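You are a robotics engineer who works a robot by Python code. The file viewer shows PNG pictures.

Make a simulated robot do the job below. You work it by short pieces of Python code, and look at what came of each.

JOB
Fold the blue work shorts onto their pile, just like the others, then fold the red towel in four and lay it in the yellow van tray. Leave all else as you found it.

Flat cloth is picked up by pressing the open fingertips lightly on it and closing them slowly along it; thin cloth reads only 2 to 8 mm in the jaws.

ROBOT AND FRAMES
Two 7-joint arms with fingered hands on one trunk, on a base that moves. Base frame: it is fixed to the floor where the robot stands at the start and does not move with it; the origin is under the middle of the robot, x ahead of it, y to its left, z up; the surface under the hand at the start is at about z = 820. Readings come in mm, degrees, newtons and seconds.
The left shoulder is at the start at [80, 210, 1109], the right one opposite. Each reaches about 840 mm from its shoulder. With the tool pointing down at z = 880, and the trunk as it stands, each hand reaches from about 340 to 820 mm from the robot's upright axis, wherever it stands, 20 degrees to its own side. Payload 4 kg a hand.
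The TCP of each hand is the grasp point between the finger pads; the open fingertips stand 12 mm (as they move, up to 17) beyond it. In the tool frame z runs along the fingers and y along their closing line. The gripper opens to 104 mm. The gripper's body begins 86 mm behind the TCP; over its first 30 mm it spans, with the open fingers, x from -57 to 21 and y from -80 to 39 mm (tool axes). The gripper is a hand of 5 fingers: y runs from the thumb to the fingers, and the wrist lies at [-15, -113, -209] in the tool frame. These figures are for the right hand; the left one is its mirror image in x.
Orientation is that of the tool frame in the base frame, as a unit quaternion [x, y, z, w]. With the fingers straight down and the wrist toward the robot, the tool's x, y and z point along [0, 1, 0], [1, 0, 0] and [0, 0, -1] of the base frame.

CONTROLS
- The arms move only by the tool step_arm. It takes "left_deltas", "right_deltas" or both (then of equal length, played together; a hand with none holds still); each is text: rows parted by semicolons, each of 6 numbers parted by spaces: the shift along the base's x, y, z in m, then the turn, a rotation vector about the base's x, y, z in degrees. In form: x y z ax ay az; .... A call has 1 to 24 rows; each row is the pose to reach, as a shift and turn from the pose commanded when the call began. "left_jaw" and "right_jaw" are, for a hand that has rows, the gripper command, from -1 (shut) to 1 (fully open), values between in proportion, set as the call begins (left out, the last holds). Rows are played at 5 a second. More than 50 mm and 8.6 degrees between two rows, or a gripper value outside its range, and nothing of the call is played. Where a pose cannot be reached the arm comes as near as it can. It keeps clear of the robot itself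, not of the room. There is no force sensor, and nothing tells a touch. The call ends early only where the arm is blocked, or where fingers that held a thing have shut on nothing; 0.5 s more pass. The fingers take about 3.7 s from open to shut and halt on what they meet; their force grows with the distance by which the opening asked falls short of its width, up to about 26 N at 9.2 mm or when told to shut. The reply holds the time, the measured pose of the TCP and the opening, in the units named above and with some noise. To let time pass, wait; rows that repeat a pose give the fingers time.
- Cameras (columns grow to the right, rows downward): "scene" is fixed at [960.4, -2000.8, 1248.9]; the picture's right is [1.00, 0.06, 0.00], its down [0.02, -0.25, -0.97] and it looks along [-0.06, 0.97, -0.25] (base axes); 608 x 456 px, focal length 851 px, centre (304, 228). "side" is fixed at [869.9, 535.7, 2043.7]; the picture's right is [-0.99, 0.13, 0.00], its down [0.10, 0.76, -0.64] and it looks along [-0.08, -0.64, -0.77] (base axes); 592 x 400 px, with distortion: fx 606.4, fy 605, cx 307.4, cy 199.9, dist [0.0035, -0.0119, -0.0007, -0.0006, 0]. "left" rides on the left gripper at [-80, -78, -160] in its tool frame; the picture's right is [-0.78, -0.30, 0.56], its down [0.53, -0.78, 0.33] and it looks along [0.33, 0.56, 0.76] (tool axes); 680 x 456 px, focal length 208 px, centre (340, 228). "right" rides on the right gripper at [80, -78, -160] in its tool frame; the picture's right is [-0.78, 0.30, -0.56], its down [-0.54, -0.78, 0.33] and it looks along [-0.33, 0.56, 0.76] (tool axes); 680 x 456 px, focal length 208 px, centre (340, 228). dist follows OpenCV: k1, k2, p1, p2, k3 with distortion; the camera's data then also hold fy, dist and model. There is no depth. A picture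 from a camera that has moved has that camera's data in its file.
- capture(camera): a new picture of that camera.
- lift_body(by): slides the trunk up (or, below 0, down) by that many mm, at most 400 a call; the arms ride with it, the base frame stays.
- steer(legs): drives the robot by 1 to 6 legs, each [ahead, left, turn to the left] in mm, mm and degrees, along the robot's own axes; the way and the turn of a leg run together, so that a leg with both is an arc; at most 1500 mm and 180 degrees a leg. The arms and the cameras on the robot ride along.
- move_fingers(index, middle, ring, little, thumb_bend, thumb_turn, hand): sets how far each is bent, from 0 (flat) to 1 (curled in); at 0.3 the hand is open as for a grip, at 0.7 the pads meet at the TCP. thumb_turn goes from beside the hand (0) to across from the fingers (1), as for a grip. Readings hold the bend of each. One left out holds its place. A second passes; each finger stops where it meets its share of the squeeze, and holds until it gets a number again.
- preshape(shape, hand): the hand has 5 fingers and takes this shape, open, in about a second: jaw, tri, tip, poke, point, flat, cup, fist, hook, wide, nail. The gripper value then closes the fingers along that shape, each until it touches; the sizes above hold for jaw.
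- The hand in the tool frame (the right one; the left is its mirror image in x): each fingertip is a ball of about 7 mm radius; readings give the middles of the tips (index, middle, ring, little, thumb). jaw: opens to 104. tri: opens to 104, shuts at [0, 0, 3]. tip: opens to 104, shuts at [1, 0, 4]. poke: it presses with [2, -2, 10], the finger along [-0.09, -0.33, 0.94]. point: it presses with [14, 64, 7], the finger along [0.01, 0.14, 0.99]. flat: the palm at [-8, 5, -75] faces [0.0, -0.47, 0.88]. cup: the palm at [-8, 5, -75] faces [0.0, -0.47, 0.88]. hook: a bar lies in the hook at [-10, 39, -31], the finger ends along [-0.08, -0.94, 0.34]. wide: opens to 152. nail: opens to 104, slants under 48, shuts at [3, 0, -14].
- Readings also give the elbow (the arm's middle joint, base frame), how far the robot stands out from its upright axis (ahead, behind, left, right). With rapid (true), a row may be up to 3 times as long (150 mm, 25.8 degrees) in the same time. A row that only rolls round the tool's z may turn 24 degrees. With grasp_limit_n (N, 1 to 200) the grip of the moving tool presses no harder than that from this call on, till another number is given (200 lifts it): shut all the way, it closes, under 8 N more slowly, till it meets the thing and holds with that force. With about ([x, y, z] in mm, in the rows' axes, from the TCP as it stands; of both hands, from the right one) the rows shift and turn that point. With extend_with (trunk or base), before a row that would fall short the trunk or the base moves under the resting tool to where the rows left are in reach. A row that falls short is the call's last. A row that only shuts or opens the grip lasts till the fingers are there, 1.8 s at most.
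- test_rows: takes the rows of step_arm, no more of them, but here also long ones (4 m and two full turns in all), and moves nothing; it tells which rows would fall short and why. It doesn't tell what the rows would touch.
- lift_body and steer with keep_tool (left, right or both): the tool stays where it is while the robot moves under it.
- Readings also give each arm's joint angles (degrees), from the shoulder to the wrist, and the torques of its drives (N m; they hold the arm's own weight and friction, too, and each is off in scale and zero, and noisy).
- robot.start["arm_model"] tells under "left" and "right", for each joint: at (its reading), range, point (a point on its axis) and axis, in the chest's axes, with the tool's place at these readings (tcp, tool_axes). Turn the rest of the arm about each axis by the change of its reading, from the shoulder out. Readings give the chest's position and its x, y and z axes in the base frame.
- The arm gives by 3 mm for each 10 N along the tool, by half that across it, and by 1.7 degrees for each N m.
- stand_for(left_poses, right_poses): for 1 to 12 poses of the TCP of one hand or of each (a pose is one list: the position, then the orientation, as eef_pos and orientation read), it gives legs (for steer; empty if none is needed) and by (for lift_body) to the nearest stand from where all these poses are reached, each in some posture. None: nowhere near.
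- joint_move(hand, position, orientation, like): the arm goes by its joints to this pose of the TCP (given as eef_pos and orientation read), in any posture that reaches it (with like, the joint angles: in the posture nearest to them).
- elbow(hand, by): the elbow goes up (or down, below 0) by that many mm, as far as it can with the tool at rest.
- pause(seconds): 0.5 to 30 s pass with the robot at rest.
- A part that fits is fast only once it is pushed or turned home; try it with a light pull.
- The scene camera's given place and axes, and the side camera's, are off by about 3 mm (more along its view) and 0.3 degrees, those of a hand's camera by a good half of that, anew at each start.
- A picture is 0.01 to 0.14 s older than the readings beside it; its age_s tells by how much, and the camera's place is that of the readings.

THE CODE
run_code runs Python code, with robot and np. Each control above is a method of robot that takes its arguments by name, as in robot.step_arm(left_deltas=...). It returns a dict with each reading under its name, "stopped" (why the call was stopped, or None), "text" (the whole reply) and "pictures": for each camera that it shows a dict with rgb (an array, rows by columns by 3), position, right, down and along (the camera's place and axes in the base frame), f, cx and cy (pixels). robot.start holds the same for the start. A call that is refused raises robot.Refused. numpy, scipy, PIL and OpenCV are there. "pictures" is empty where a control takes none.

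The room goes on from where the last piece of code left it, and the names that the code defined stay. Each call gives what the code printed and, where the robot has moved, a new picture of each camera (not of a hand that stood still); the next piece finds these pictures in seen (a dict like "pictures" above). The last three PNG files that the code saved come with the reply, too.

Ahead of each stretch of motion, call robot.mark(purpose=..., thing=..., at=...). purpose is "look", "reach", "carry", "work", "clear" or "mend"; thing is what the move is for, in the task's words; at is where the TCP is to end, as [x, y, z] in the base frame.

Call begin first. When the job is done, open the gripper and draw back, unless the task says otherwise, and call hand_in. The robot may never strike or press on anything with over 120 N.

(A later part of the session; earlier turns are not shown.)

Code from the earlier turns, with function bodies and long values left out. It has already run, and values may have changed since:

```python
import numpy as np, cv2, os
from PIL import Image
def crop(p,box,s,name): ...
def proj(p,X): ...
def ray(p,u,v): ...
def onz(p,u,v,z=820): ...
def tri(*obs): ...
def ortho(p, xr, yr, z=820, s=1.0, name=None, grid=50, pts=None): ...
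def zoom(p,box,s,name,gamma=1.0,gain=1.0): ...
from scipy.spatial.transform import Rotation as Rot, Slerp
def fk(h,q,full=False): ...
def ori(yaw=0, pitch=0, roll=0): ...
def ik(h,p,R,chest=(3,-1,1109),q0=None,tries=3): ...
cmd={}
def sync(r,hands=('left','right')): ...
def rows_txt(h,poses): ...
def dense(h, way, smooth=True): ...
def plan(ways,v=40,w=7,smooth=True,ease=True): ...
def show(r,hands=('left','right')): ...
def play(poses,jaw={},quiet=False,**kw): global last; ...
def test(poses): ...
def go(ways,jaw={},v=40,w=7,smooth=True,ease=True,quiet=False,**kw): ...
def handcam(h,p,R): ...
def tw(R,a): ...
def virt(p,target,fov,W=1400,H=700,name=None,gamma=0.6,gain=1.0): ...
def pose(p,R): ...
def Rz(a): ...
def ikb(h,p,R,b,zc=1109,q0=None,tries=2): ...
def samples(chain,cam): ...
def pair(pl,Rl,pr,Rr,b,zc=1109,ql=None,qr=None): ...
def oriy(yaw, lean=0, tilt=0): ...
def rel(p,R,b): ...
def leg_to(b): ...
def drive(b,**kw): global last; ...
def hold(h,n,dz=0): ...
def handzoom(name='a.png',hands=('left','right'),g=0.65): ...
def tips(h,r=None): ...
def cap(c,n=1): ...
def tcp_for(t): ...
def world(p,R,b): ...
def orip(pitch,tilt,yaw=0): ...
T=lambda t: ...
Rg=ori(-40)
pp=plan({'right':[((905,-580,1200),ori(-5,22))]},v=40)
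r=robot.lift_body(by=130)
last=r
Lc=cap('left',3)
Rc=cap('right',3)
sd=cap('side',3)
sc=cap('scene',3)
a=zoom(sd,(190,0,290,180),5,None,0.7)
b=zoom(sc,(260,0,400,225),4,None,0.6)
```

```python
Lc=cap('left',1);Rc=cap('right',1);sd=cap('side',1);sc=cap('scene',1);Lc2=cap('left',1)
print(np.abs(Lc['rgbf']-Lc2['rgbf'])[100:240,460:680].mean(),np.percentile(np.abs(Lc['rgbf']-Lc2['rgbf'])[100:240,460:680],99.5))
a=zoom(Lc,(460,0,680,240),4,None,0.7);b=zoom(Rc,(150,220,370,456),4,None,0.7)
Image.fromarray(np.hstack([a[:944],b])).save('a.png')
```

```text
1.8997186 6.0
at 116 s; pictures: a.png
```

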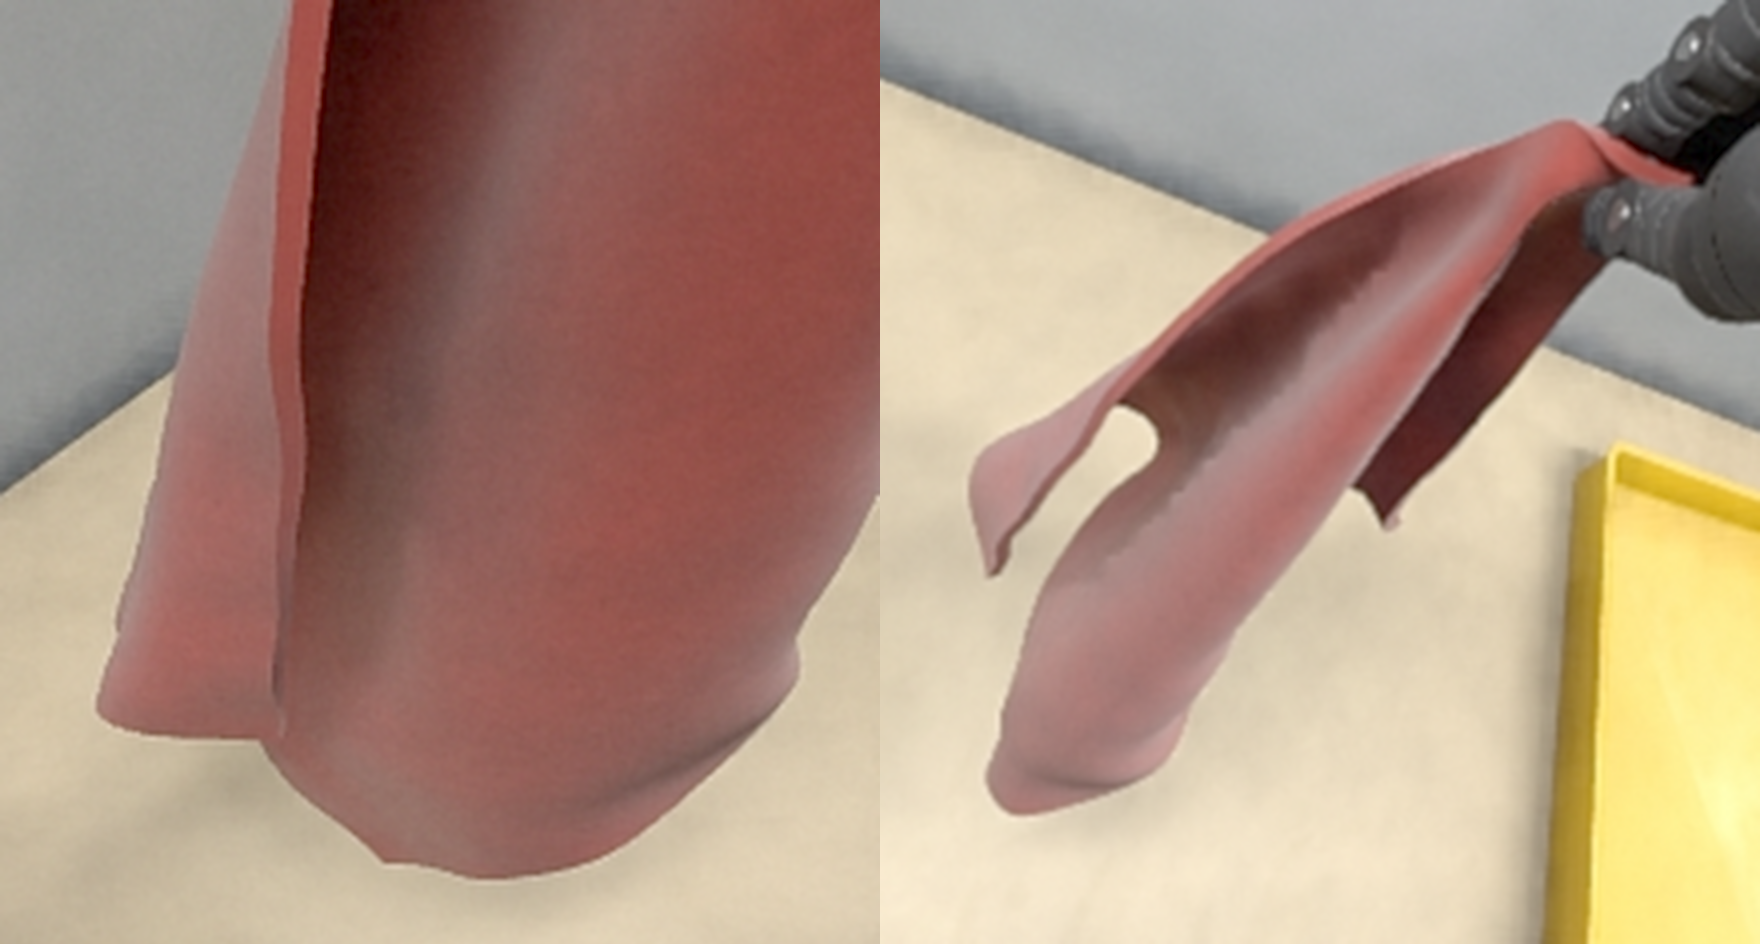

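```python
Lp=lambda u,v:(Lc,460+u/4,v/4); Rp=lambda u,v:(Rc,150+(u-880)/4,220+v/4)
print('corner',tri(Lp(281,738),Rp(992,576)))
print('bottom edge bend',tri(Lp(100,712),Rp(972,470)))
print('bottom corner',tri(Lp(385,862),(sc,260+(686-500)/4,891/4),(sd,190+312/5,811/5)))
print('other corner',tri(Rp(1393,528),(sc,260+(780-500)/4,478/4)))
# the free edge: match left-camera points to the right-camera curve
curve=np.array([(992,576),(1005,545),(1040,500),(1085,440),(1120,385),(1180,330),(1270,250),(1350,200),(1450,160),(1560,128)],float)
cs=np.array([np.interp(np.linspace(0,9,300),np.arange(10),curve[:,i]) for i in(0,1)]).T
for u,v in [(276,690),(285,580),(293,460),(285,330),(298,170),(310,10)]:
    res=[tri(Lp(u,v),Rp(*c)) for c in cs]; k=np.argmin([np.abs(np.array(x[1])).sum() for x in res]); print((u,v),res[k][0].round(),cs[k].round())
```

```text
corner (array([ 890.42626377, -521.6306979 , 1016.65908156]), [array([0.8, 0.4]), array([ 0.1, -0.7])])
bottom edge bend (array([ 924.33477162, -495.23850518, 1019.00541559]), [array([3.3, 1.1]), array([ 0. , -2.7])])
bottom corner (array([ 873.92166467, -561.6206708 ,  895.57008385]), [array([1. , 0.1]), array([ 0.2, -0.3]), array([-0.2,  0.3])])
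other corner (array([ 915.34532087, -647.58379828, 1085.44330319]), [array([ 0.1, -0.5]), array([-0.4,  0.1])])
(276, 690) [ 895. -519. 1041.] [1009.  540.]
(285, 580) [ 900. -520. 1084.] [1049.  488.]
(293, 460) [ 904. -520. 1119.] [1085.  439.]
(285, 330) [ 910. -519. 1149.] [1119.  386.]
(298, 170) [ 918. -524. 1172.] [1171.  338.]
(310, 10) [ 927. -529. 1190.] [1220.  294.]
at 116 s; pictures: none, as the robot has not moved
```

```python
def shake(yaw,up=0):
    z=np.array([np.cos(np.radians(yaw)),np.sin(np.radians(yaw)),0]); x=np.array([0,0,-1.]); y=np.cross(z,x)
    R=np.stack([x,y,z],1); return Rot.from_rotvec(-y*np.radians(up)).as_matrix()@R
b=last['robot x, y, heading']; ql,qr=last['left_joint angles'],last['right_joint angles']
pr=np.array([870,-640,1329.])
for yaw in(-50,-65):
    c=pr+Rz(yaw+5)@np.array([-15,58,0]); c[2]=1035
    Rl=shake(yaw+5+20)
    print(c.round(),Rl[:,2].round(2))
    pair(c-Rl[:,2]*90,Rl,pr,ori(yaw,22),b,1399,ql,qr); pair(c+Rl[:,2]*15,Rl,pr,ori(yaw,22),b,1399,ql,qr)
pair((870,-425,1180),orip(15,-15),(870,-750,1180),orip(15,15),b,1399,ql,qr)
```

```text
[ 900. -588. 1035.] [ 0.91 -0.42  0.  ]
[293.1, -588.9, 0.1] eL 0.0 eR 0.0 gap 178 qL [ 68. -22. -78.  69.  33.  38.  40.] qR [ -36.   66.   -5.   68.  -62. -112.   51.] elbows [ 312. -480. 1123.] [ 590. -645. 1259.]
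[293.1, -588.9, 0.1] eL 0.0 eR 0.0 gap 210 qL [-27.  23. -20.  46.  83.  57.  27.] qR [ -36.   66.   -5.   68.  -62. -112.   51.] elbows [ 466. -417. 1116.] [ 590. -645. 1259.]
[ 913. -598. 1035.] [ 0.77 -0.64  0.  ]
[293.1, -588.9, 0.1] eL 0.0 eR 0.0 gap 230 qL [ 33.  -2. -56.  72.  46.  28.  45.] qR [ -44.   73.   12.   52.  -81. -112.   62.] elbows [ 344. -378. 1100.] [ 575. -601. 1296.]
[293.1, -588.9, 0.1] eL 0.0 eR 0.0 gap 255 qL [-13.  20. -28.  50.  70.  39.  36.] qR [ -44.   73.   12.   52.  -81. -112.   62.] elbows [ 461. -390. 1112.] [ 575. -601. 1296.]
[293.1, -588.9, 0.1] eL 0.0 eR 0.0 gap 253 qL [ 36.  36. -42. 103.  26. -74.  22.] qR [ 40.  38. -48. 103.  27. -72.  25.] elbows [ 497. -273. 1146.] [ 498. -920. 1154.]
at 116 s; pictures: none, as the robot has not moved
```

```python
pr=np.array([875,-660,1335.]); Rr=ori(-55,30)
c=pr+Rz(-50)@np.array([-15,58,0]); c[2]=1041
Rl=shake(-32); pl=c-Rl[:,2]*120+np.array([0,15,0])
pp=plan({'right':[(pr,Rr)],'left':[(pl,Rl)]},v=25,w=6); test(pp)
robot.mark(purpose='reach',thing='second corner of the red towel',at=(pl+[-120,340,0]).round().tolist())
r=play(pp,jaw={'left':-0.2})
```

```text
every row is in reach
left fingertips at the last pose, as now bent (base frame): [[828.0, -508.0, 1047.0], [828.0, -508.0, 1030.0], [824.0, -506.0, 1014.0], [815.0, -498.0, 998.0], [794.0, -560.0, 1042.0]]
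right fingertips at the last pose, as now bent (base frame): [[884.0, -664.0, 1335.0], [868.0, -673.0, 1334.0], [852.0, -677.0, 1335.0], [836.0, -681.0, 1347.0], [872.0, -658.0, 1329.0]]
t 120.3 stopped None
  right [ 874.9 -660.3 1335.7] cmd [ 875. -660. 1335.] dR [-0.5 -0.   0. ] open 0.0 elbow [608.0, -673.0, 1253.0] q [-29.1, 64.4, -16.9, 68.4, -61.0, -115.4, 54.8]
  left [ 807.5 -533.3 1041.3] cmd [ 808.  -532.6 1041. ] dR [-0.   0.3 -0.1] open 42.8 elbow [293.0, -433.0, 1116.0] q [44.2, -17.0, -58.5, 77.7, 35.6, 30.7, 43.3]
  base [293.1, -588.9, 0.1] chest [298.6, -586.1, 1399.7]
at 121 s; pictures: scene, right, left, side
```

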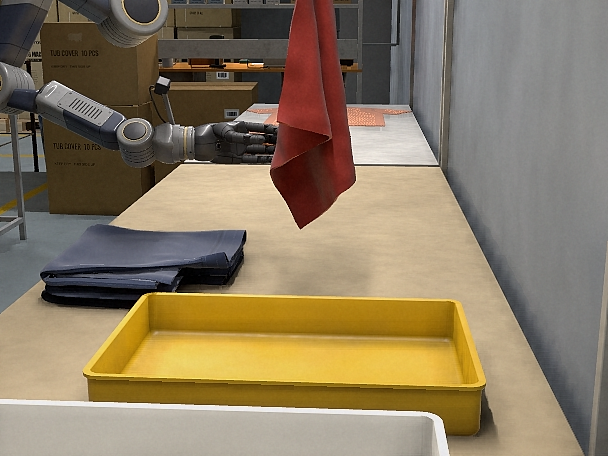

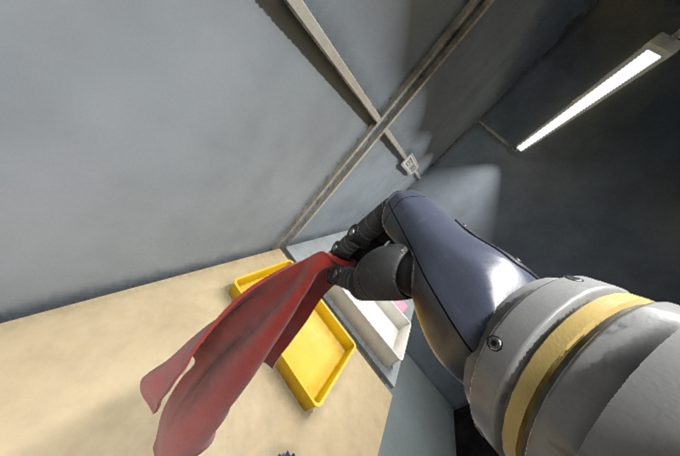

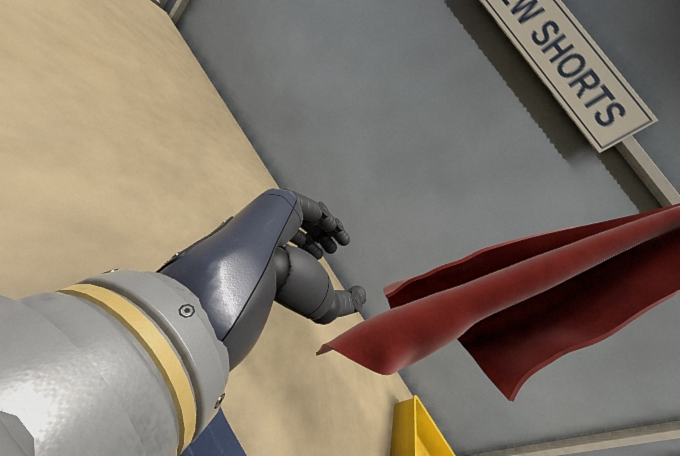

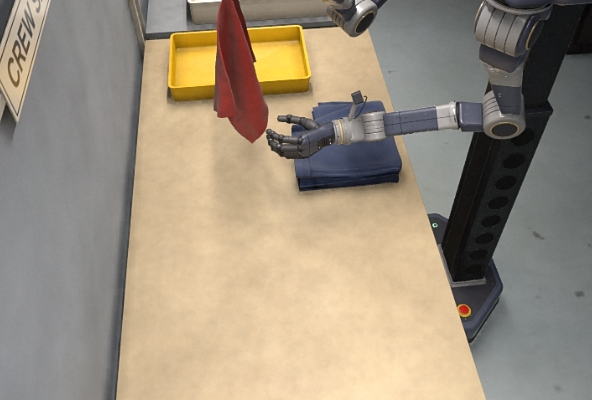

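```python
robot.mark(purpose='carry',thing='red towel to the free part of the table',at=[860,-320,1335])
r=drive((280,-250,0))
def settle(c='left',n=14):
    a=cap(c,1)
    for i in range(n):
        b_=cap(c,1); d=np.percentile(np.abs(a['rgbf']-b_['rgbf']),99.9); a=b_
        if d<16: break
    print('settled after',i,d); return a
Lc=settle()
Rc=cap('right',2);sd=cap('side',2);sc=cap('scene',2);Lc=cap('left',2)
a=zoom(Lc,(290,200,550,420),4,None,0.6);b=zoom(Rc,(120,236,300,456),4,None,0.7)
Image.fromarray(np.hstack([a,b])).save('a.png')
a=zoom(sd,(200,80,340,300),4,None,0.7);b=zoom(sc,(230,0,400,220),4,None,0.6)
Image.fromarray(np.hstack([a,b])).save('b.png')
```

```text
leg [-1.280e+01  3.389e+02 -1.000e-01]
t 124.6 stopped None
  left [ 795.9 -202.6 1041.6] cmd [ 795.9 -202.6 1041.6] dR [-0. -0. -0.] open 42.8 elbow [283.0, -98.0, 1116.0] q [44.2, -17.0, -58.4, 77.8, 35.5, 30.5, 43.3]
  right [ 862. -330. 1336.] cmd [ 862. -330. 1336.] dR [0. 0. 0.] open 0.0 elbow [595.0, -342.0, 1253.0] q [-29.1, 64.4, -16.9, 68.4, -61.0, -115.4, 54.8]
  base [284.2, -253.8, -0.4] chest [286.4, -250.7, 1399.7]
settled after 13 20.0
at 132 s; pictures: scene, right, left, side, a.png, b.png
```

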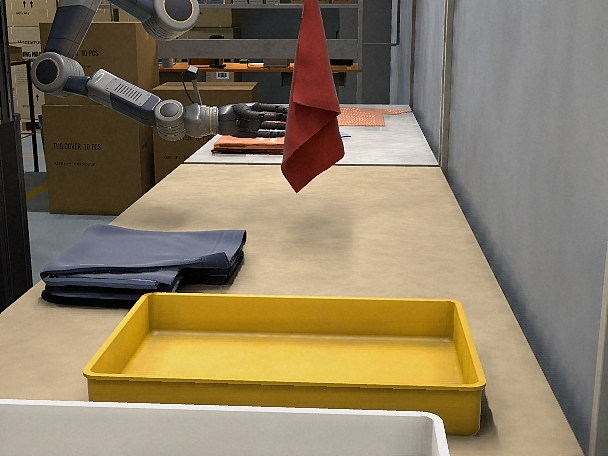

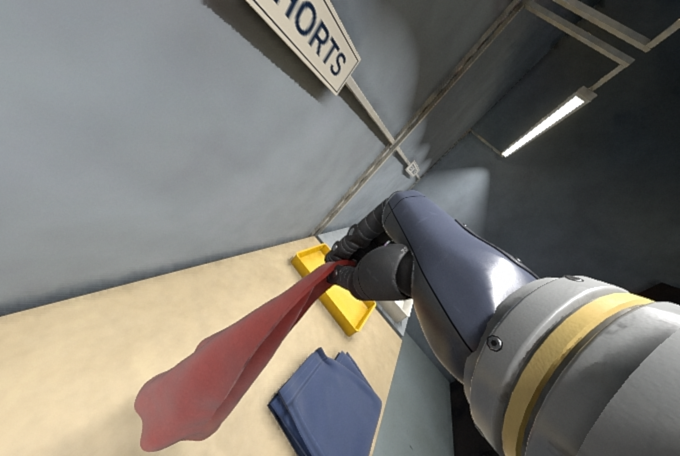

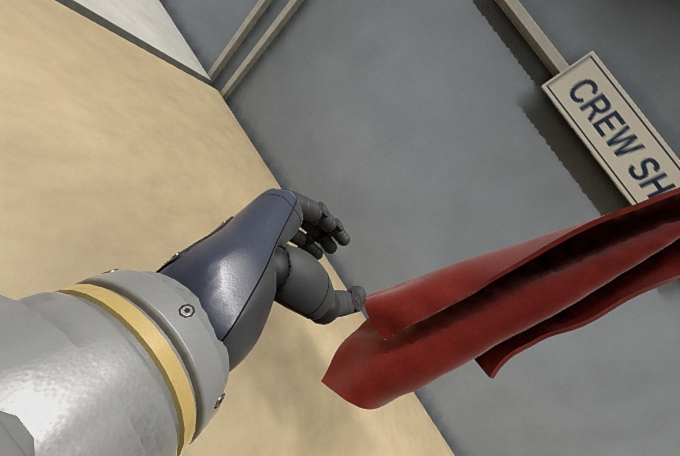

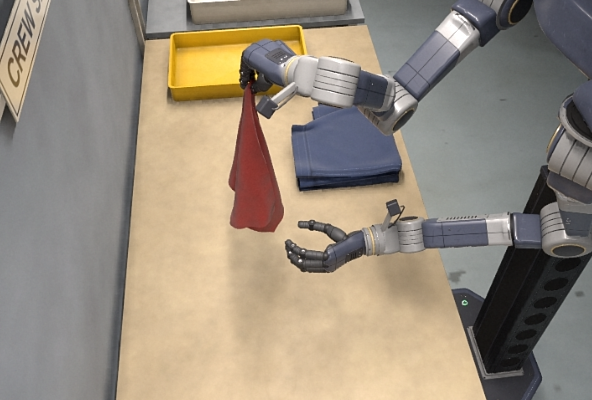

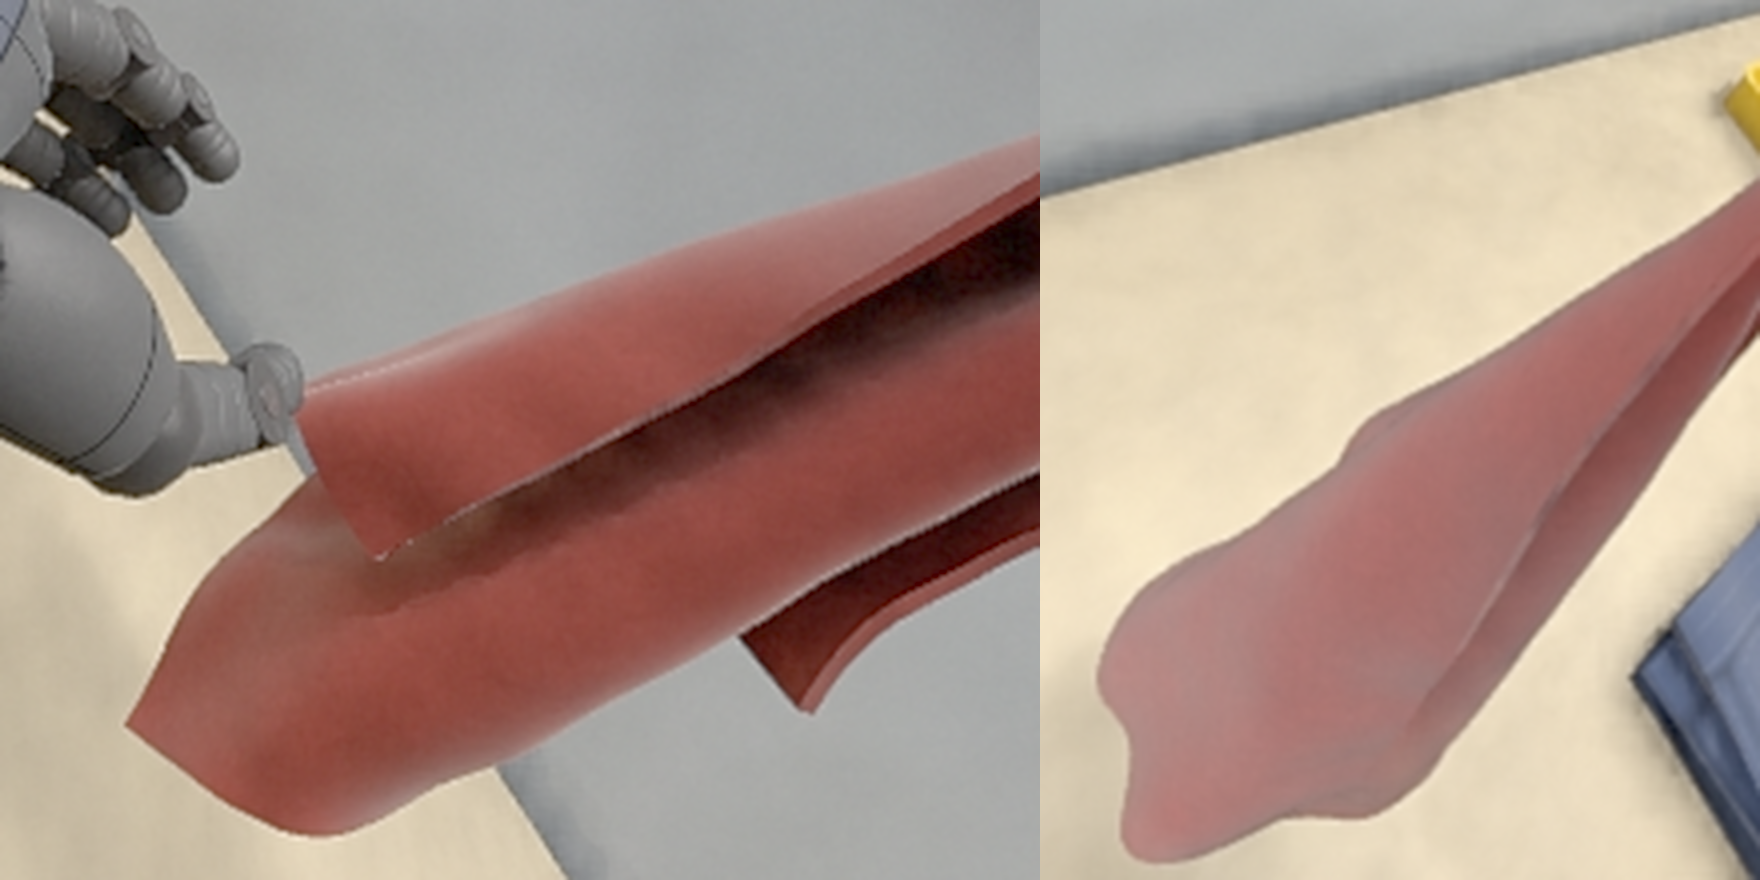

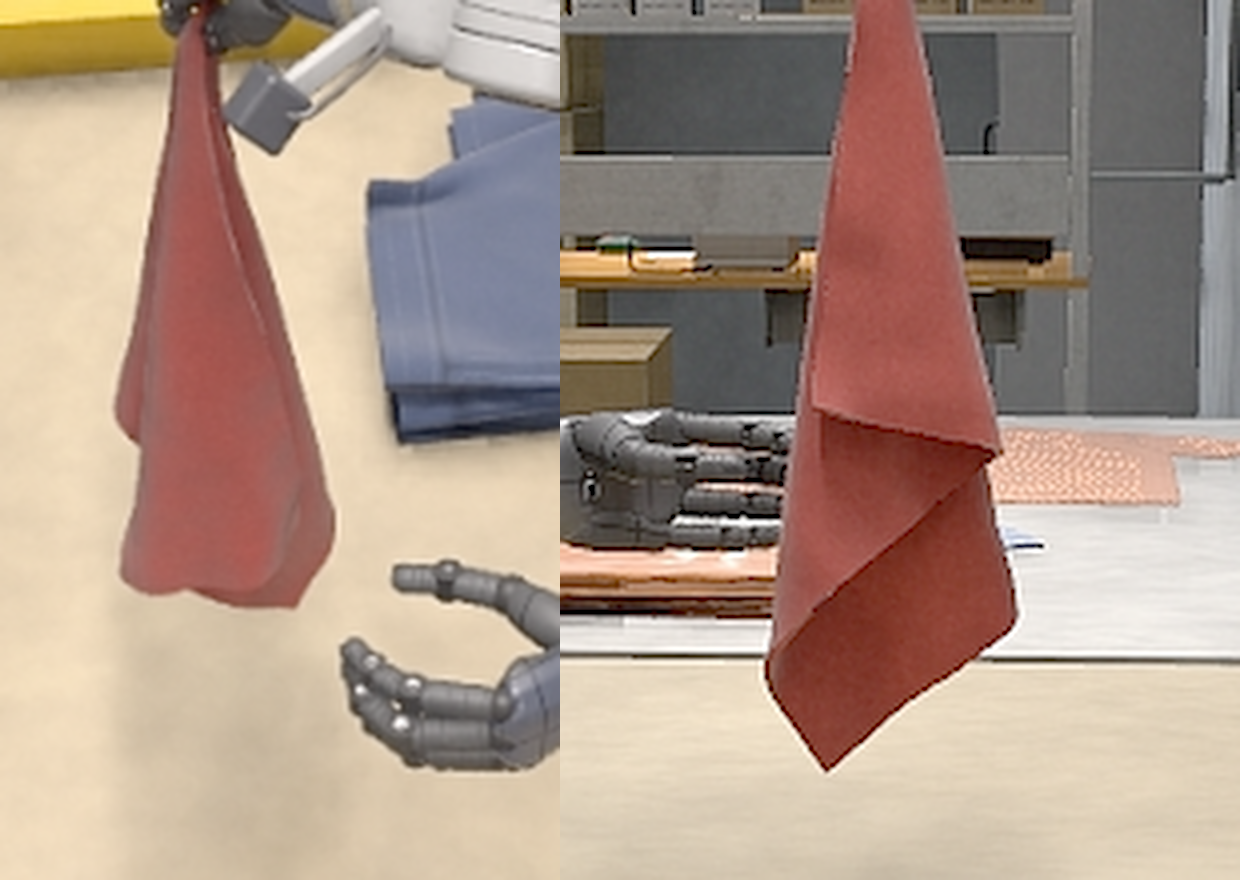

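```python
Lp=lambda u,v:(Lc,290+u/4,200+v/4); Rp=lambda u,v:(Rc,120+(u-1040)/4,236+v/4); Sp=lambda u,v:(sd,200+u/4,80+v/4); Cp=lambda u,v:(sc,230+(u-560)/4,v/4)
print('corner',tri(Lp(378,558),Sp(298,470),Rp(1410,730)))
print('corner LS',tri(Lp(378,558),Sp(298,470)))
print('bottom',tri(Lp(127,725),Cp(827,770),Sp(297,608)))
print('other',tri(Lp(810,712),Cp(815,403)))
print('bend',tri(Lp(298,415),Sp(250,592)), tri(Lp(298,415),Rp(1150,860)))
print('nose',tri(Lp(320,835),Sp(333,520),Cp(767,675)))
Image.fromarray(np.hstack([zoom(Rc,(290,220,390,310),9,None,0.6),zoom(sd,(225,55,275,100),18,None,0.6)])).save('a.png')
print(last['right_fingertips'])
a=ortho(Rc,(780,960),(-380,-200),z=1020,s=4,grid=20);b=ortho(sd,(780,960),(-380,-200),z=1020,s=4,grid=20)
Image.fromarray(np.hstack([a,b])).save('b.png')
```

```text
corner (array([ 832.46363939, -316.28085951, 1023.85492658]), [array([13.9, 11. ]), array([0.4, 3.6]), array([-8.4,  4.1])])
corner LS (array([ 833.77951701, -310.50899412, 1023.81727264]), [array([11. ,  5.6]), array([0. , 5.7])])
bottom (array([ 839.69647288, -324.06560281,  900.81618669]), [array([-0.8,  1.9]), array([ 0.1, -0.8]), array([-0.6,  0.3])])
other (array([ 838.26507486, -378.35439515, 1089.20176785]), [array([-0.8,  0.6]), array([ 0.1, -0.5])])
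bend (array([ 865.20017867, -264.37822012, 1003.3529175 ]), [array([-1.6, -0.7]), array([-0.1, -1. ])]) (array([ 853.82961752, -263.27496689, 1010.26897901]), [array([0.5, 0.6]), array([-1.1,  0.7])])
nose (array([ 813.95511365, -351.07191068,  956.20112559]), [array([-7.8,  1.2]), array([-0.6, -2.4]), array([ 1.1, -2. ])])
[[6.5, 7.0, 4.6], [-12.2, 4.1, 3.7], [-28.2, -0.1, 1.3], [-43.2, 0.9, -11.3], [-0.8, -6.1, 4.4]]
at 132 s; pictures: a.png, b.png
```

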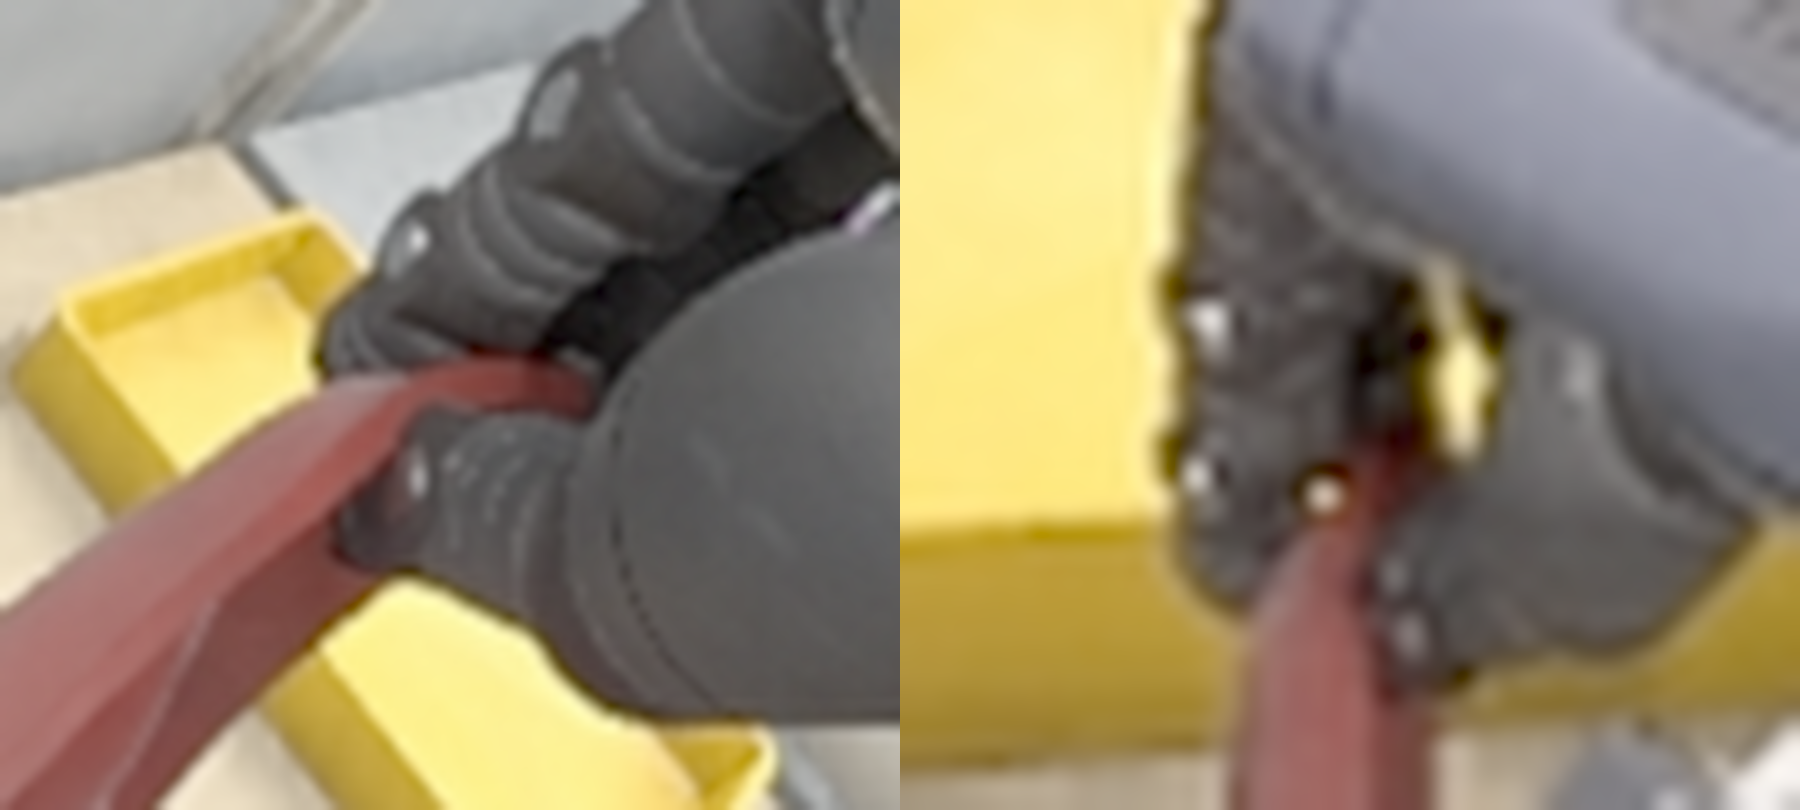

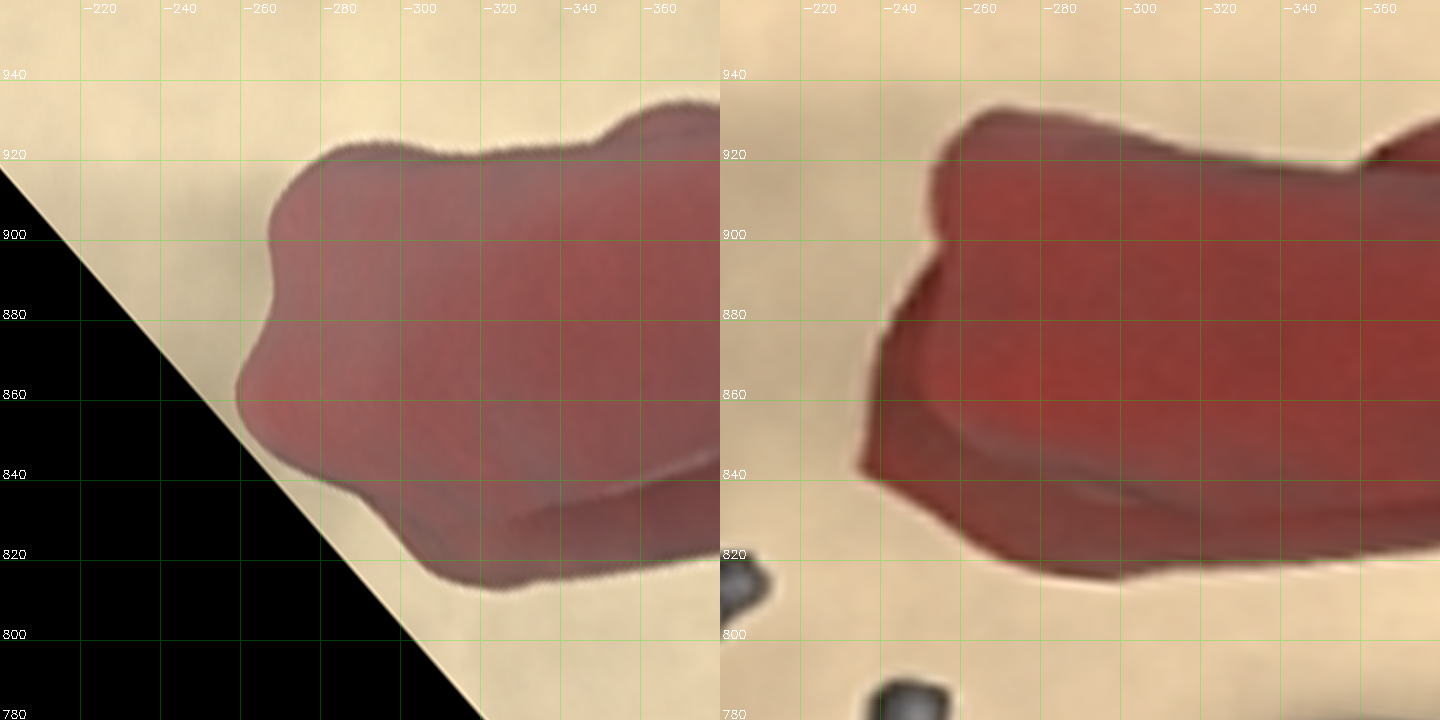

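```python
def onx(p,u,v,x):
    d=ray(p,u,v); return p['position']+d*(x-p['position'][0])/d[0]
print(Lc['position'].round())
for z in(1010,1015,1020,1025): 
    X=onz(*Lp(378,558),z); print(X.round(),np.linalg.norm(X-last['right_eef_pos']).round(),((proj(sd,X)[0]-[200,80])*4).round(),((proj(Rc,X)[0]-[120,236])*4+[1040,0]).round())
# free edge from left and side cameras
curve=np.array([(298,470),(296,440),(283,395),(262,330),(238,250),(218,170),(207,90)],float)
cs=np.array([np.interp(np.linspace(0,6,200),np.arange(7),curve[:,i]) for i in(0,1)]).T
for u,v in [(450,520),(600,440),(720,378),(820,310),(1030,185)]:
    res=[tri(Lp(u,v),Sp(*c)) for c in cs]; k=np.argmin([np.abs(np.array(x[1])).sum() for x in res]); print((u,v),res[k][0].round(),cs[k].round(),res[k][1])
for u,v in [(450,780),(600,705),(740,630),(1030,470)]:
    print('nose',[onx(*Lp(u,v),x).round() for x in(818,826,834)])
b=last['robot x, y, heading']; ql,qr=last['left_joint angles'],last['right_joint angles']
for yaw in(0,15,30):
    pair((848,-285,1038),shake(yaw),cmd['right'][0],cmd['right'][1],b,1399,ql,qr)
for yaw,y in((-70,-330),(-80,-380),(-90,-420)):
    pair((848,y+45,1038),shake(0),(850,y,1335),ori(yaw,25),b,1399,ql,qr)
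```

```text
[ 619. -184. 1122.]
[ 847. -307. 1010.] 327.0 [276. 515.] [1314.  746.]
[ 836. -302. 1015.] 323.0 [295. 516.] [1317.  785.]
[ 826. -296. 1020.] 320.0 [314. 516.] [1320.  826.]
[ 816. -291. 1025.] 317.0 [334. 516.] [1323.  870.]
(450, 520) [ 834. -303. 1043.] [298. 470.] [array([5. , 2.6]), array([-0.2,  2.5])]
(600, 440) [ 834. -295. 1086.] [296. 441.] [array([-0.1, -0. ]), array([-0. , -0.1])]
(720, 378) [ 838. -295. 1117.] [285. 401.] [array([0.1, 0. ]), array([-0.,  0.])]
(820, 310) [ 842. -291. 1144.] [276. 372.] [array([-0.3, -0.1]), array([ 0. , -0.1])]
(1030, 185) [ 850. -288. 1194.] [255. 307.] [array([-0., -0.]), array([-0., -0.])]
nose [array([ 818., -351., 1007.]), array([ 826., -358., 1002.]), array([ 834., -365.,  997.])]
nose [array([ 818., -345., 1052.]), array([ 826., -351., 1050.]), array([ 834., -358., 1047.])]
nose [array([ 818., -338., 1091.]), array([ 826., -344., 1089.]), array([ 834., -350., 1088.])]
nose [array([ 818., -325., 1156.]), array([ 826., -331., 1158.]), array([ 834., -337., 1159.])]
[284.2, -253.8, -0.4] eL 20.0 eR 0.0 gap 152 qL [104. -47. -90.  35.  17.  71.  35.] qR [ -33.   64.  -10.   67.  -67. -112.   54.] elbows [ 399. -263. 1196.] [ 584. -326. 1250.]
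[284.2, -253.8, -0.4] eL 58.3 eR 0.0 gap 136 qL [104. -51. -90.  34.  23.  81.  31.] qR [ -33.   64.  -10.   67.  -67. -112.   54.] elbows [ 401. -275. 1210.] [ 584. -326. 1250.]
[284.2, -253.8, -0.4] eL 100.0 eR 0.0 gap 121 qL [104. -54. -90.  34.  29.  90.  28.] qR [ -33.   64.  -10.   67.  -67. -112.   54.] elbows [ 404. -284. 1222.] [ 584. -326. 1250.]
[284.2, -253.8, -0.4] eL 20.0 eR 0.0 gap 168 qL [104. -47. -90.  35.  17.  71.  35.] qR [ -45.   73.   16.   54.  -89. -112.   62.] elbows [ 399. -263. 1196.] [ 559. -264. 1292.]
[284.2, -253.8, -0.4] eL 38.3 eR 0.0 gap 167 qL [104. -50. -90.  30.  15.  74.  33.] qR [ -42.   75.   24.   52.  -98. -112.   64.] elbows [ 401. -274. 1208.] [ 568. -268. 1302.]
[284.2, -253.8, -0.4] eL 55.0 eR 0.0 gap 175 qL [104. -53. -90.  27.  14.  76.  32.] qR [ -40.   79.   35.   47. -108. -112.   70.] elbows [ 403. -281. 1217.] [ 579. -269. 1325.]
at 132 s; pictures: none, as the robot has not moved
```

```python
import time
t_=time.time()
PR,RRr=cmd['right']; res=[]
for hd in(-20,0,20):
  for bx,by in((330,-254),(380,-254),(380,-380),(380,-500),(330,-450)):
    for zc in(1399,1330):
        b=(bx,by,hd)
        er,q2,cr,kr=ikb('right',PR,RRr,b,zc,qr,tries=1)
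        if er>1: print(b,zc,'right no',round(er)); continue
        best=None
        for yaw in(45,30,15,0):
            el,q1,cl,kl=ikb('left',(846,-285,1035),shake(yaw,-15),b,zc,[0,20,-30,70,70,60,30],tries=1)
            if el<1:
                d=np.linalg.norm(samples(cl,kl)[:,None]-samples(cr,kr)[None],axis=2).min()
                best=(yaw,round(d),q1.round().tolist(),cl[1].round().tolist()); break
        print(b,zc,'qR',q2.round().tolist(),best)
print(time.time()-t_)
```

```text
(330, -254, -20) 1399 qR [-50.0, 69.0, -17.0, 57.0, -57.0, -112.0, 61.0] (30, 131, [-47.0, 43.0, 32.0, 28.0, 91.0, 112.0, 21.0], [542.0, -267.0, 1170.0])
(330, -254, -20) 1330 qR [-52.0, 79.0, -13.0, 52.0, -61.0, -112.0, 55.0] (30, 161, [-56.0, 43.0, 42.0, 46.0, 79.0, 112.0, 5.0], [512.0, -275.0, 1100.0])
(380, -254, -20) 1399 qR [-59.0, 63.0, -4.0, 69.0, -73.0, -112.0, 52.0] (30, 99, [-63.0, 40.0, 52.0, 38.0, 80.0, 112.0, 19.0], [536.0, -269.0, 1163.0])
(380, -254, -20) 1330 qR [-60.0, 73.0, -2.0, 65.0, -77.0, -112.0, 45.0] (45, 21, [-59.0, 65.0, 101.0, 36.0, 34.0, 112.0, 26.0], [559.0, -356.0, 1206.0])
(380, -380, -20) 1399 qR [-72.0, 79.0, 4.0, 34.0, -78.0, -112.0, 73.0] (45, 108, [-62.0, 30.0, 59.0, 56.0, 83.0, 112.0, 13.0], [531.0, -354.0, 1135.0])
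(380, -380, -20) 1330 qR [-73.0, 89.0, 9.0, 28.0, -84.0, -112.0, 69.0] (45, 124, [-68.0, 33.0, 64.0, 70.0, 75.0, 112.0, -1.0], [516.0, -368.0, 1074.0])
(380, -500, -20) 1399 right no 48
(380, -500, -20) 1330 right no 56
(330, -450, -20) 1399 right no 39
(330, -450, -20) 1330 right no 47
(330, -254, 0) 1399 qR [-41.0, 59.0, -1.0, 78.0, -78.0, -112.0, 47.0] (15, 89, [-56.0, 46.0, -2.0, 21.0, 111.0, 103.0, 18.0], [522.0, -210.0, 1175.0])
(330, -254, 0) 1330 qR [-43.0, 69.0, 1.0, 74.0, -82.0, -112.0, 40.0] (15, 125, [-53.0, 42.0, -9.0, 41.0, 112.0, 110.0, 3.0], [525.0, -189.0, 1093.0])
(380, -254, 0) 1399 qR [-51.0, 55.0, 6.0, 87.0, -88.0, -112.0, 41.0] (15, 87, [-59.0, 38.0, -8.0, 34.0, 116.0, 111.0, 16.0], [549.0, -186.0, 1150.0])
(380, -254, 0) 1330 qR [-51.0, 66.0, 6.0, 83.0, -92.0, -112.0, 33.0] (30, 92, [-70.0, 55.0, 50.0, 26.0, 70.0, 112.0, 15.0], [525.0, -273.0, 1146.0])
(380, -380, 0) 1399 qR [-66.0, 69.0, 19.0, 58.0, -98.0, -112.0, 60.0] (45, 69, [-60.0, 44.0, 46.0, 30.0, 82.0, 112.0, 21.0], [548.0, -348.0, 1174.0])
(380, -380, 0) 1330 qR [-66.0, 79.0, 20.0, 54.0, -104.0, -112.0, 55.0] (45, 102, [-68.0, 44.0, 52.0, 47.0, 73.0, 112.0, 6.0], [522.0, -362.0, 1107.0])
(380, -500, 0) 1399 right no 12
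(380, -500, 0) 1330 right no 22
(330, -450, 0) 1399 qR [-59.0, 89.0, 24.0, 15.0, -95.0, -112.0, 85.0] (45, 167, [-38.0, 38.0, 4.0, 34.0, 109.0, 112.0, 16.0], [542.0, -344.0, 1150.0])
(330, -450, 0) 1330 right no 3
(330, -254, 20) 1399 qR [-28.0, 51.0, 4.0, 97.0, -88.0, -112.0, 34.0] (0, 105, [-68.0, 44.0, -10.0, 23.0, 109.0, 86.0, 13.0], [468.0, -172.0, 1171.0])
(330, -254, 20) 1330 qR [-28.0, 63.0, 4.0, 93.0, -92.0, -112.0, 26.0] (15, 94, [-71.0, 62.0, 2.0, 5.0, 105.0, 97.0, 16.0], [495.0, -228.0, 1173.0])
(380, -254, 20) 1399 qR [-38.0, 48.0, 9.0, 105.0, -97.0, -112.0, 30.0] (0, 105, [-68.0, 36.0, -18.0, 38.0, 115.0, 94.0, 9.0], [496.0, -144.0, 1145.0])
(380, -254, 20) 1330 qR [-36.0, 61.0, 6.0, 101.0, -101.0, -112.0, 20.0] (15, 125, [-73.0, 49.0, -7.0, 29.0, 112.0, 106.0, 8.0], [514.0, -199.0, 1119.0])
(380, -380, 20) 1399 qR [-56.0, 61.0, 23.0, 79.0, -107.0, -112.0, 49.0] (30, 90, [-63.0, 43.0, -4.0, 26.0, 113.0, 106.0, 18.0], [523.0, -283.0, 1165.0])
(380, -380, 20) 1330 qR [-54.0, 71.0, 20.0, 75.0, -112.0, -112.0, 42.0] (45, 78, [-68.0, 60.0, 51.0, 13.0, 67.0, 112.0, 20.0], [543.0, -353.0, 1170.0])
(380, -500, 20) 1399 qR [-63.0, 82.0, 48.0, 43.0, -124.0, -112.0, 76.0] (45, 127, [-49.0, 38.0, -5.0, 33.0, 114.0, 109.0, 16.0], [535.0, -357.0, 1152.0])
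(380, -500, 20) 1330 qR [-63.0, 93.0, 57.0, 37.0, -138.0, -112.0, 74.0] (45, 162, [-51.0, 36.0, 1.0, 50.0, 104.0, 112.0, 0.0], [522.0, -358.0, 1076.0])
(330, -450, 20) 1399 qR [-51.0, 73.0, 26.0, 52.0, -105.0, -112.0, 65.0] (30, 142, [-52.0, 41.0, -7.0, 29.0, 111.0, 98.0, 14.0], [490.0, -318.0, 1160.0])
(330, -450, 20) 1330 qR [-52.0, 83.0, 29.0, 47.0, -112.0, -112.0, 61.0] (45, 116, [-53.0, 56.0, 3.0, 16.0, 108.0, 109.0, 15.0], [534.0, -356.0, 1148.0])
2.6988494396209717
at 132 s; pictures: none, as the robot has not moved
```

```python
b=last['robot x, y, heading']
for yaw in(-15,-5,5,15):
  for up,roll in((0,0),(-15,0),(-25,0),(-15,20),(-15,-20)):
    R=tw(shake(yaw,up),roll); p=np.array([851,-298,1038])-R@np.array([0,-38,3])
    el,q1,cl,kl=ikb('left',p,R,b,1399,[0,20,-30,60,70,60,30],tries=1)
    print(yaw,up,roll,round(el,1),q1.round(),cl[1].round(),R[:,1].round(2))
```

```text
-15 0 0 0.0 [-30.  23. -29.  48.  96.  76.  22.] [ 457.  -86. 1116.] [0.26 0.97 0.  ]
-15 -15 0 0.0 [-26.  21. -29.  61. 110.  74.  -2.] [ 452.  -77. 1113.] [0.26 0.97 0.  ]
-15 -25 0 0.0 [-26.  22. -29.  66. 120.  77. -16.] [ 459.  -79. 1115.] [0.26 0.97 0.  ]
-15 -15 20 0.0 [-24.  20. -32.  58.  96.  72. -10.] [ 448.  -70. 1111.] [0.33 0.88 0.33]
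-15 -15 -20 0.0 [-27.  22. -27.  65. 123.  74.   6.] [ 455.  -80. 1114.] [ 0.16  0.93 -0.33]
-5 0 0 0.0 [-40.  30. -21.  37. 100.  86.  25.] [ 472. -124. 1129.] [0.09 1.   0.  ]
-5 -15 0 0.0 [-36.  27. -23.  52. 112.  85.   3.] [ 468. -110. 1124.] [ 0.09  1.   -0.  ]
-5 -25 0 0.0 [-35.  28. -22.  57. 120.  87. -10.] [ 473. -111. 1126.] [ 0.09  1.   -0.  ]
-5 -15 20 0.0 [-34.  26. -26.  49. 101.  85.  -8.] [ 466. -102. 1122.] [0.17 0.93 0.33]
-5 -15 -20 0.0 [-37.  28. -20.  56. 123.  84.  13.] [ 468. -112. 1125.] [-0.01  0.94 -0.33]
5 0 0 0.0 [-48.  40. -10.  20. 100.  94.  30.] [ 486. -175. 1157.] [-0.09  1.    0.  ]
5 -15 0 0.0 [-45.  35. -14.  39. 112.  93.   8.] [ 480. -152. 1143.] [-0.09  1.    0.  ]
5 -25 0 0.0 [-43.  35. -14.  46. 119.  94.  -4.] [ 483. -149. 1143.] [-0.09  1.    0.  ]
5 -15 20 0.0 [-43.  34. -18.  37. 103.  94.  -5.] [ 480. -144. 1139.] [0.01 0.94 0.33]
5 -15 -20 0.0 [-45.  35. -11.  44. 121.  91.  19.] [ 479. -152. 1142.] [-0.17  0.93 -0.33]
15 0 0 12.8 [-52.  50.  -2.   5. 100. 100.  36.] [ 500. -214. 1190.] [-0.26  0.97  0.  ]
15 -15 0 0.0 [-51.  46.  -2.  21. 109.  99.  17.] [ 494. -201. 1177.] [-0.26  0.97 -0.  ]
15 -25 0 0.0 [-49.  44.  -3.  31. 116.  99.   4.] [ 494. -192. 1171.] [-0.26  0.97 -0.  ]
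15 -15 20 0.0 [-50.  45.  -7.  17. 102. 101.   3.] [ 495. -197. 1174.] [-0.16  0.93  0.33]
15 -15 -20 0.0 [-50.  45.  -0.  28. 117.  95.  28.] [ 491. -197. 1172.] [-0.33  0.88 -0.33]
at 132 s; pictures: none, as the robot has not moved
```

```python
Rl=shake(4,-15)
pp=plan({'left':[((792,-284,1043),Rl)]},v=25,w=6); t=test(pp)
```

```text
every row is in reach
left fingertips at the last pose, as now bent (base frame): [[796.0, -257.0, 1048.0], [791.0, -256.0, 1031.0], [783.0, -257.0, 1017.0], [767.0, -256.0, 1004.0], [797.0, -313.0, 1042.0]]
at 132 s; pictures: scene, side
```

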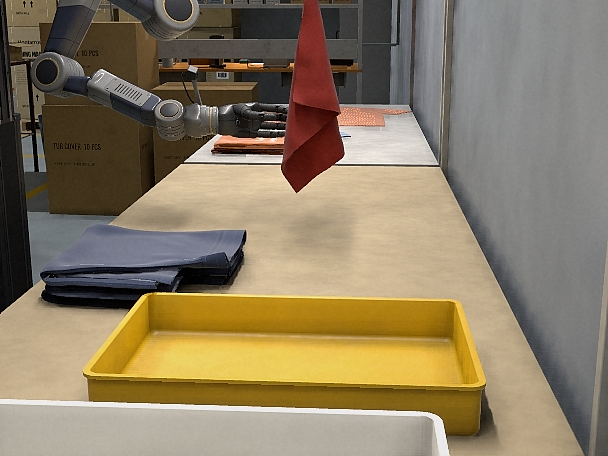

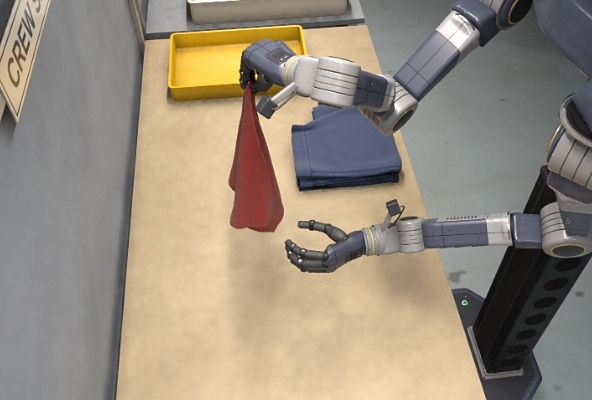

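```python
robot.mark(purpose='reach',thing='second corner of the red towel',at=[846,-282,1035])
r=play(pp)
Lc1=Lc;Lc=cap('left',2);Rc=cap('right',2);sd=cap('side',2)
im=zoom(Lc,(280,150,500,370),4,None,0.6)
for X in [(836,-301,1016),(834,-298,1043),(858,-264,1005)]:
    u,v=proj(Lc,X)[0]; cv2.circle(im,(int((u-280)*4),int((v-150)*4)),6,(0,255,0),2)
Image.fromarray(np.hstack([im,zoom(Rc,(100,236,280,456),4,None,0.7)])).save('a.png')
```

```text
t 134.3 stopped None
  left [ 791.6 -286.2 1042.9] cmd [ 792. -284. 1043.] dR [ 0.  -0.1 -0.1] open 42.8 elbow [356.0, -281.0, 1216.0] q [93.0, -51.9, -86.0, 45.9, 30.9, 71.4, 16.8]
  base [284.3, -253.8, -0.4] chest [287.0, -253.1, 1399.7]
at 135 s; pictures: scene, left, side, a.png
```

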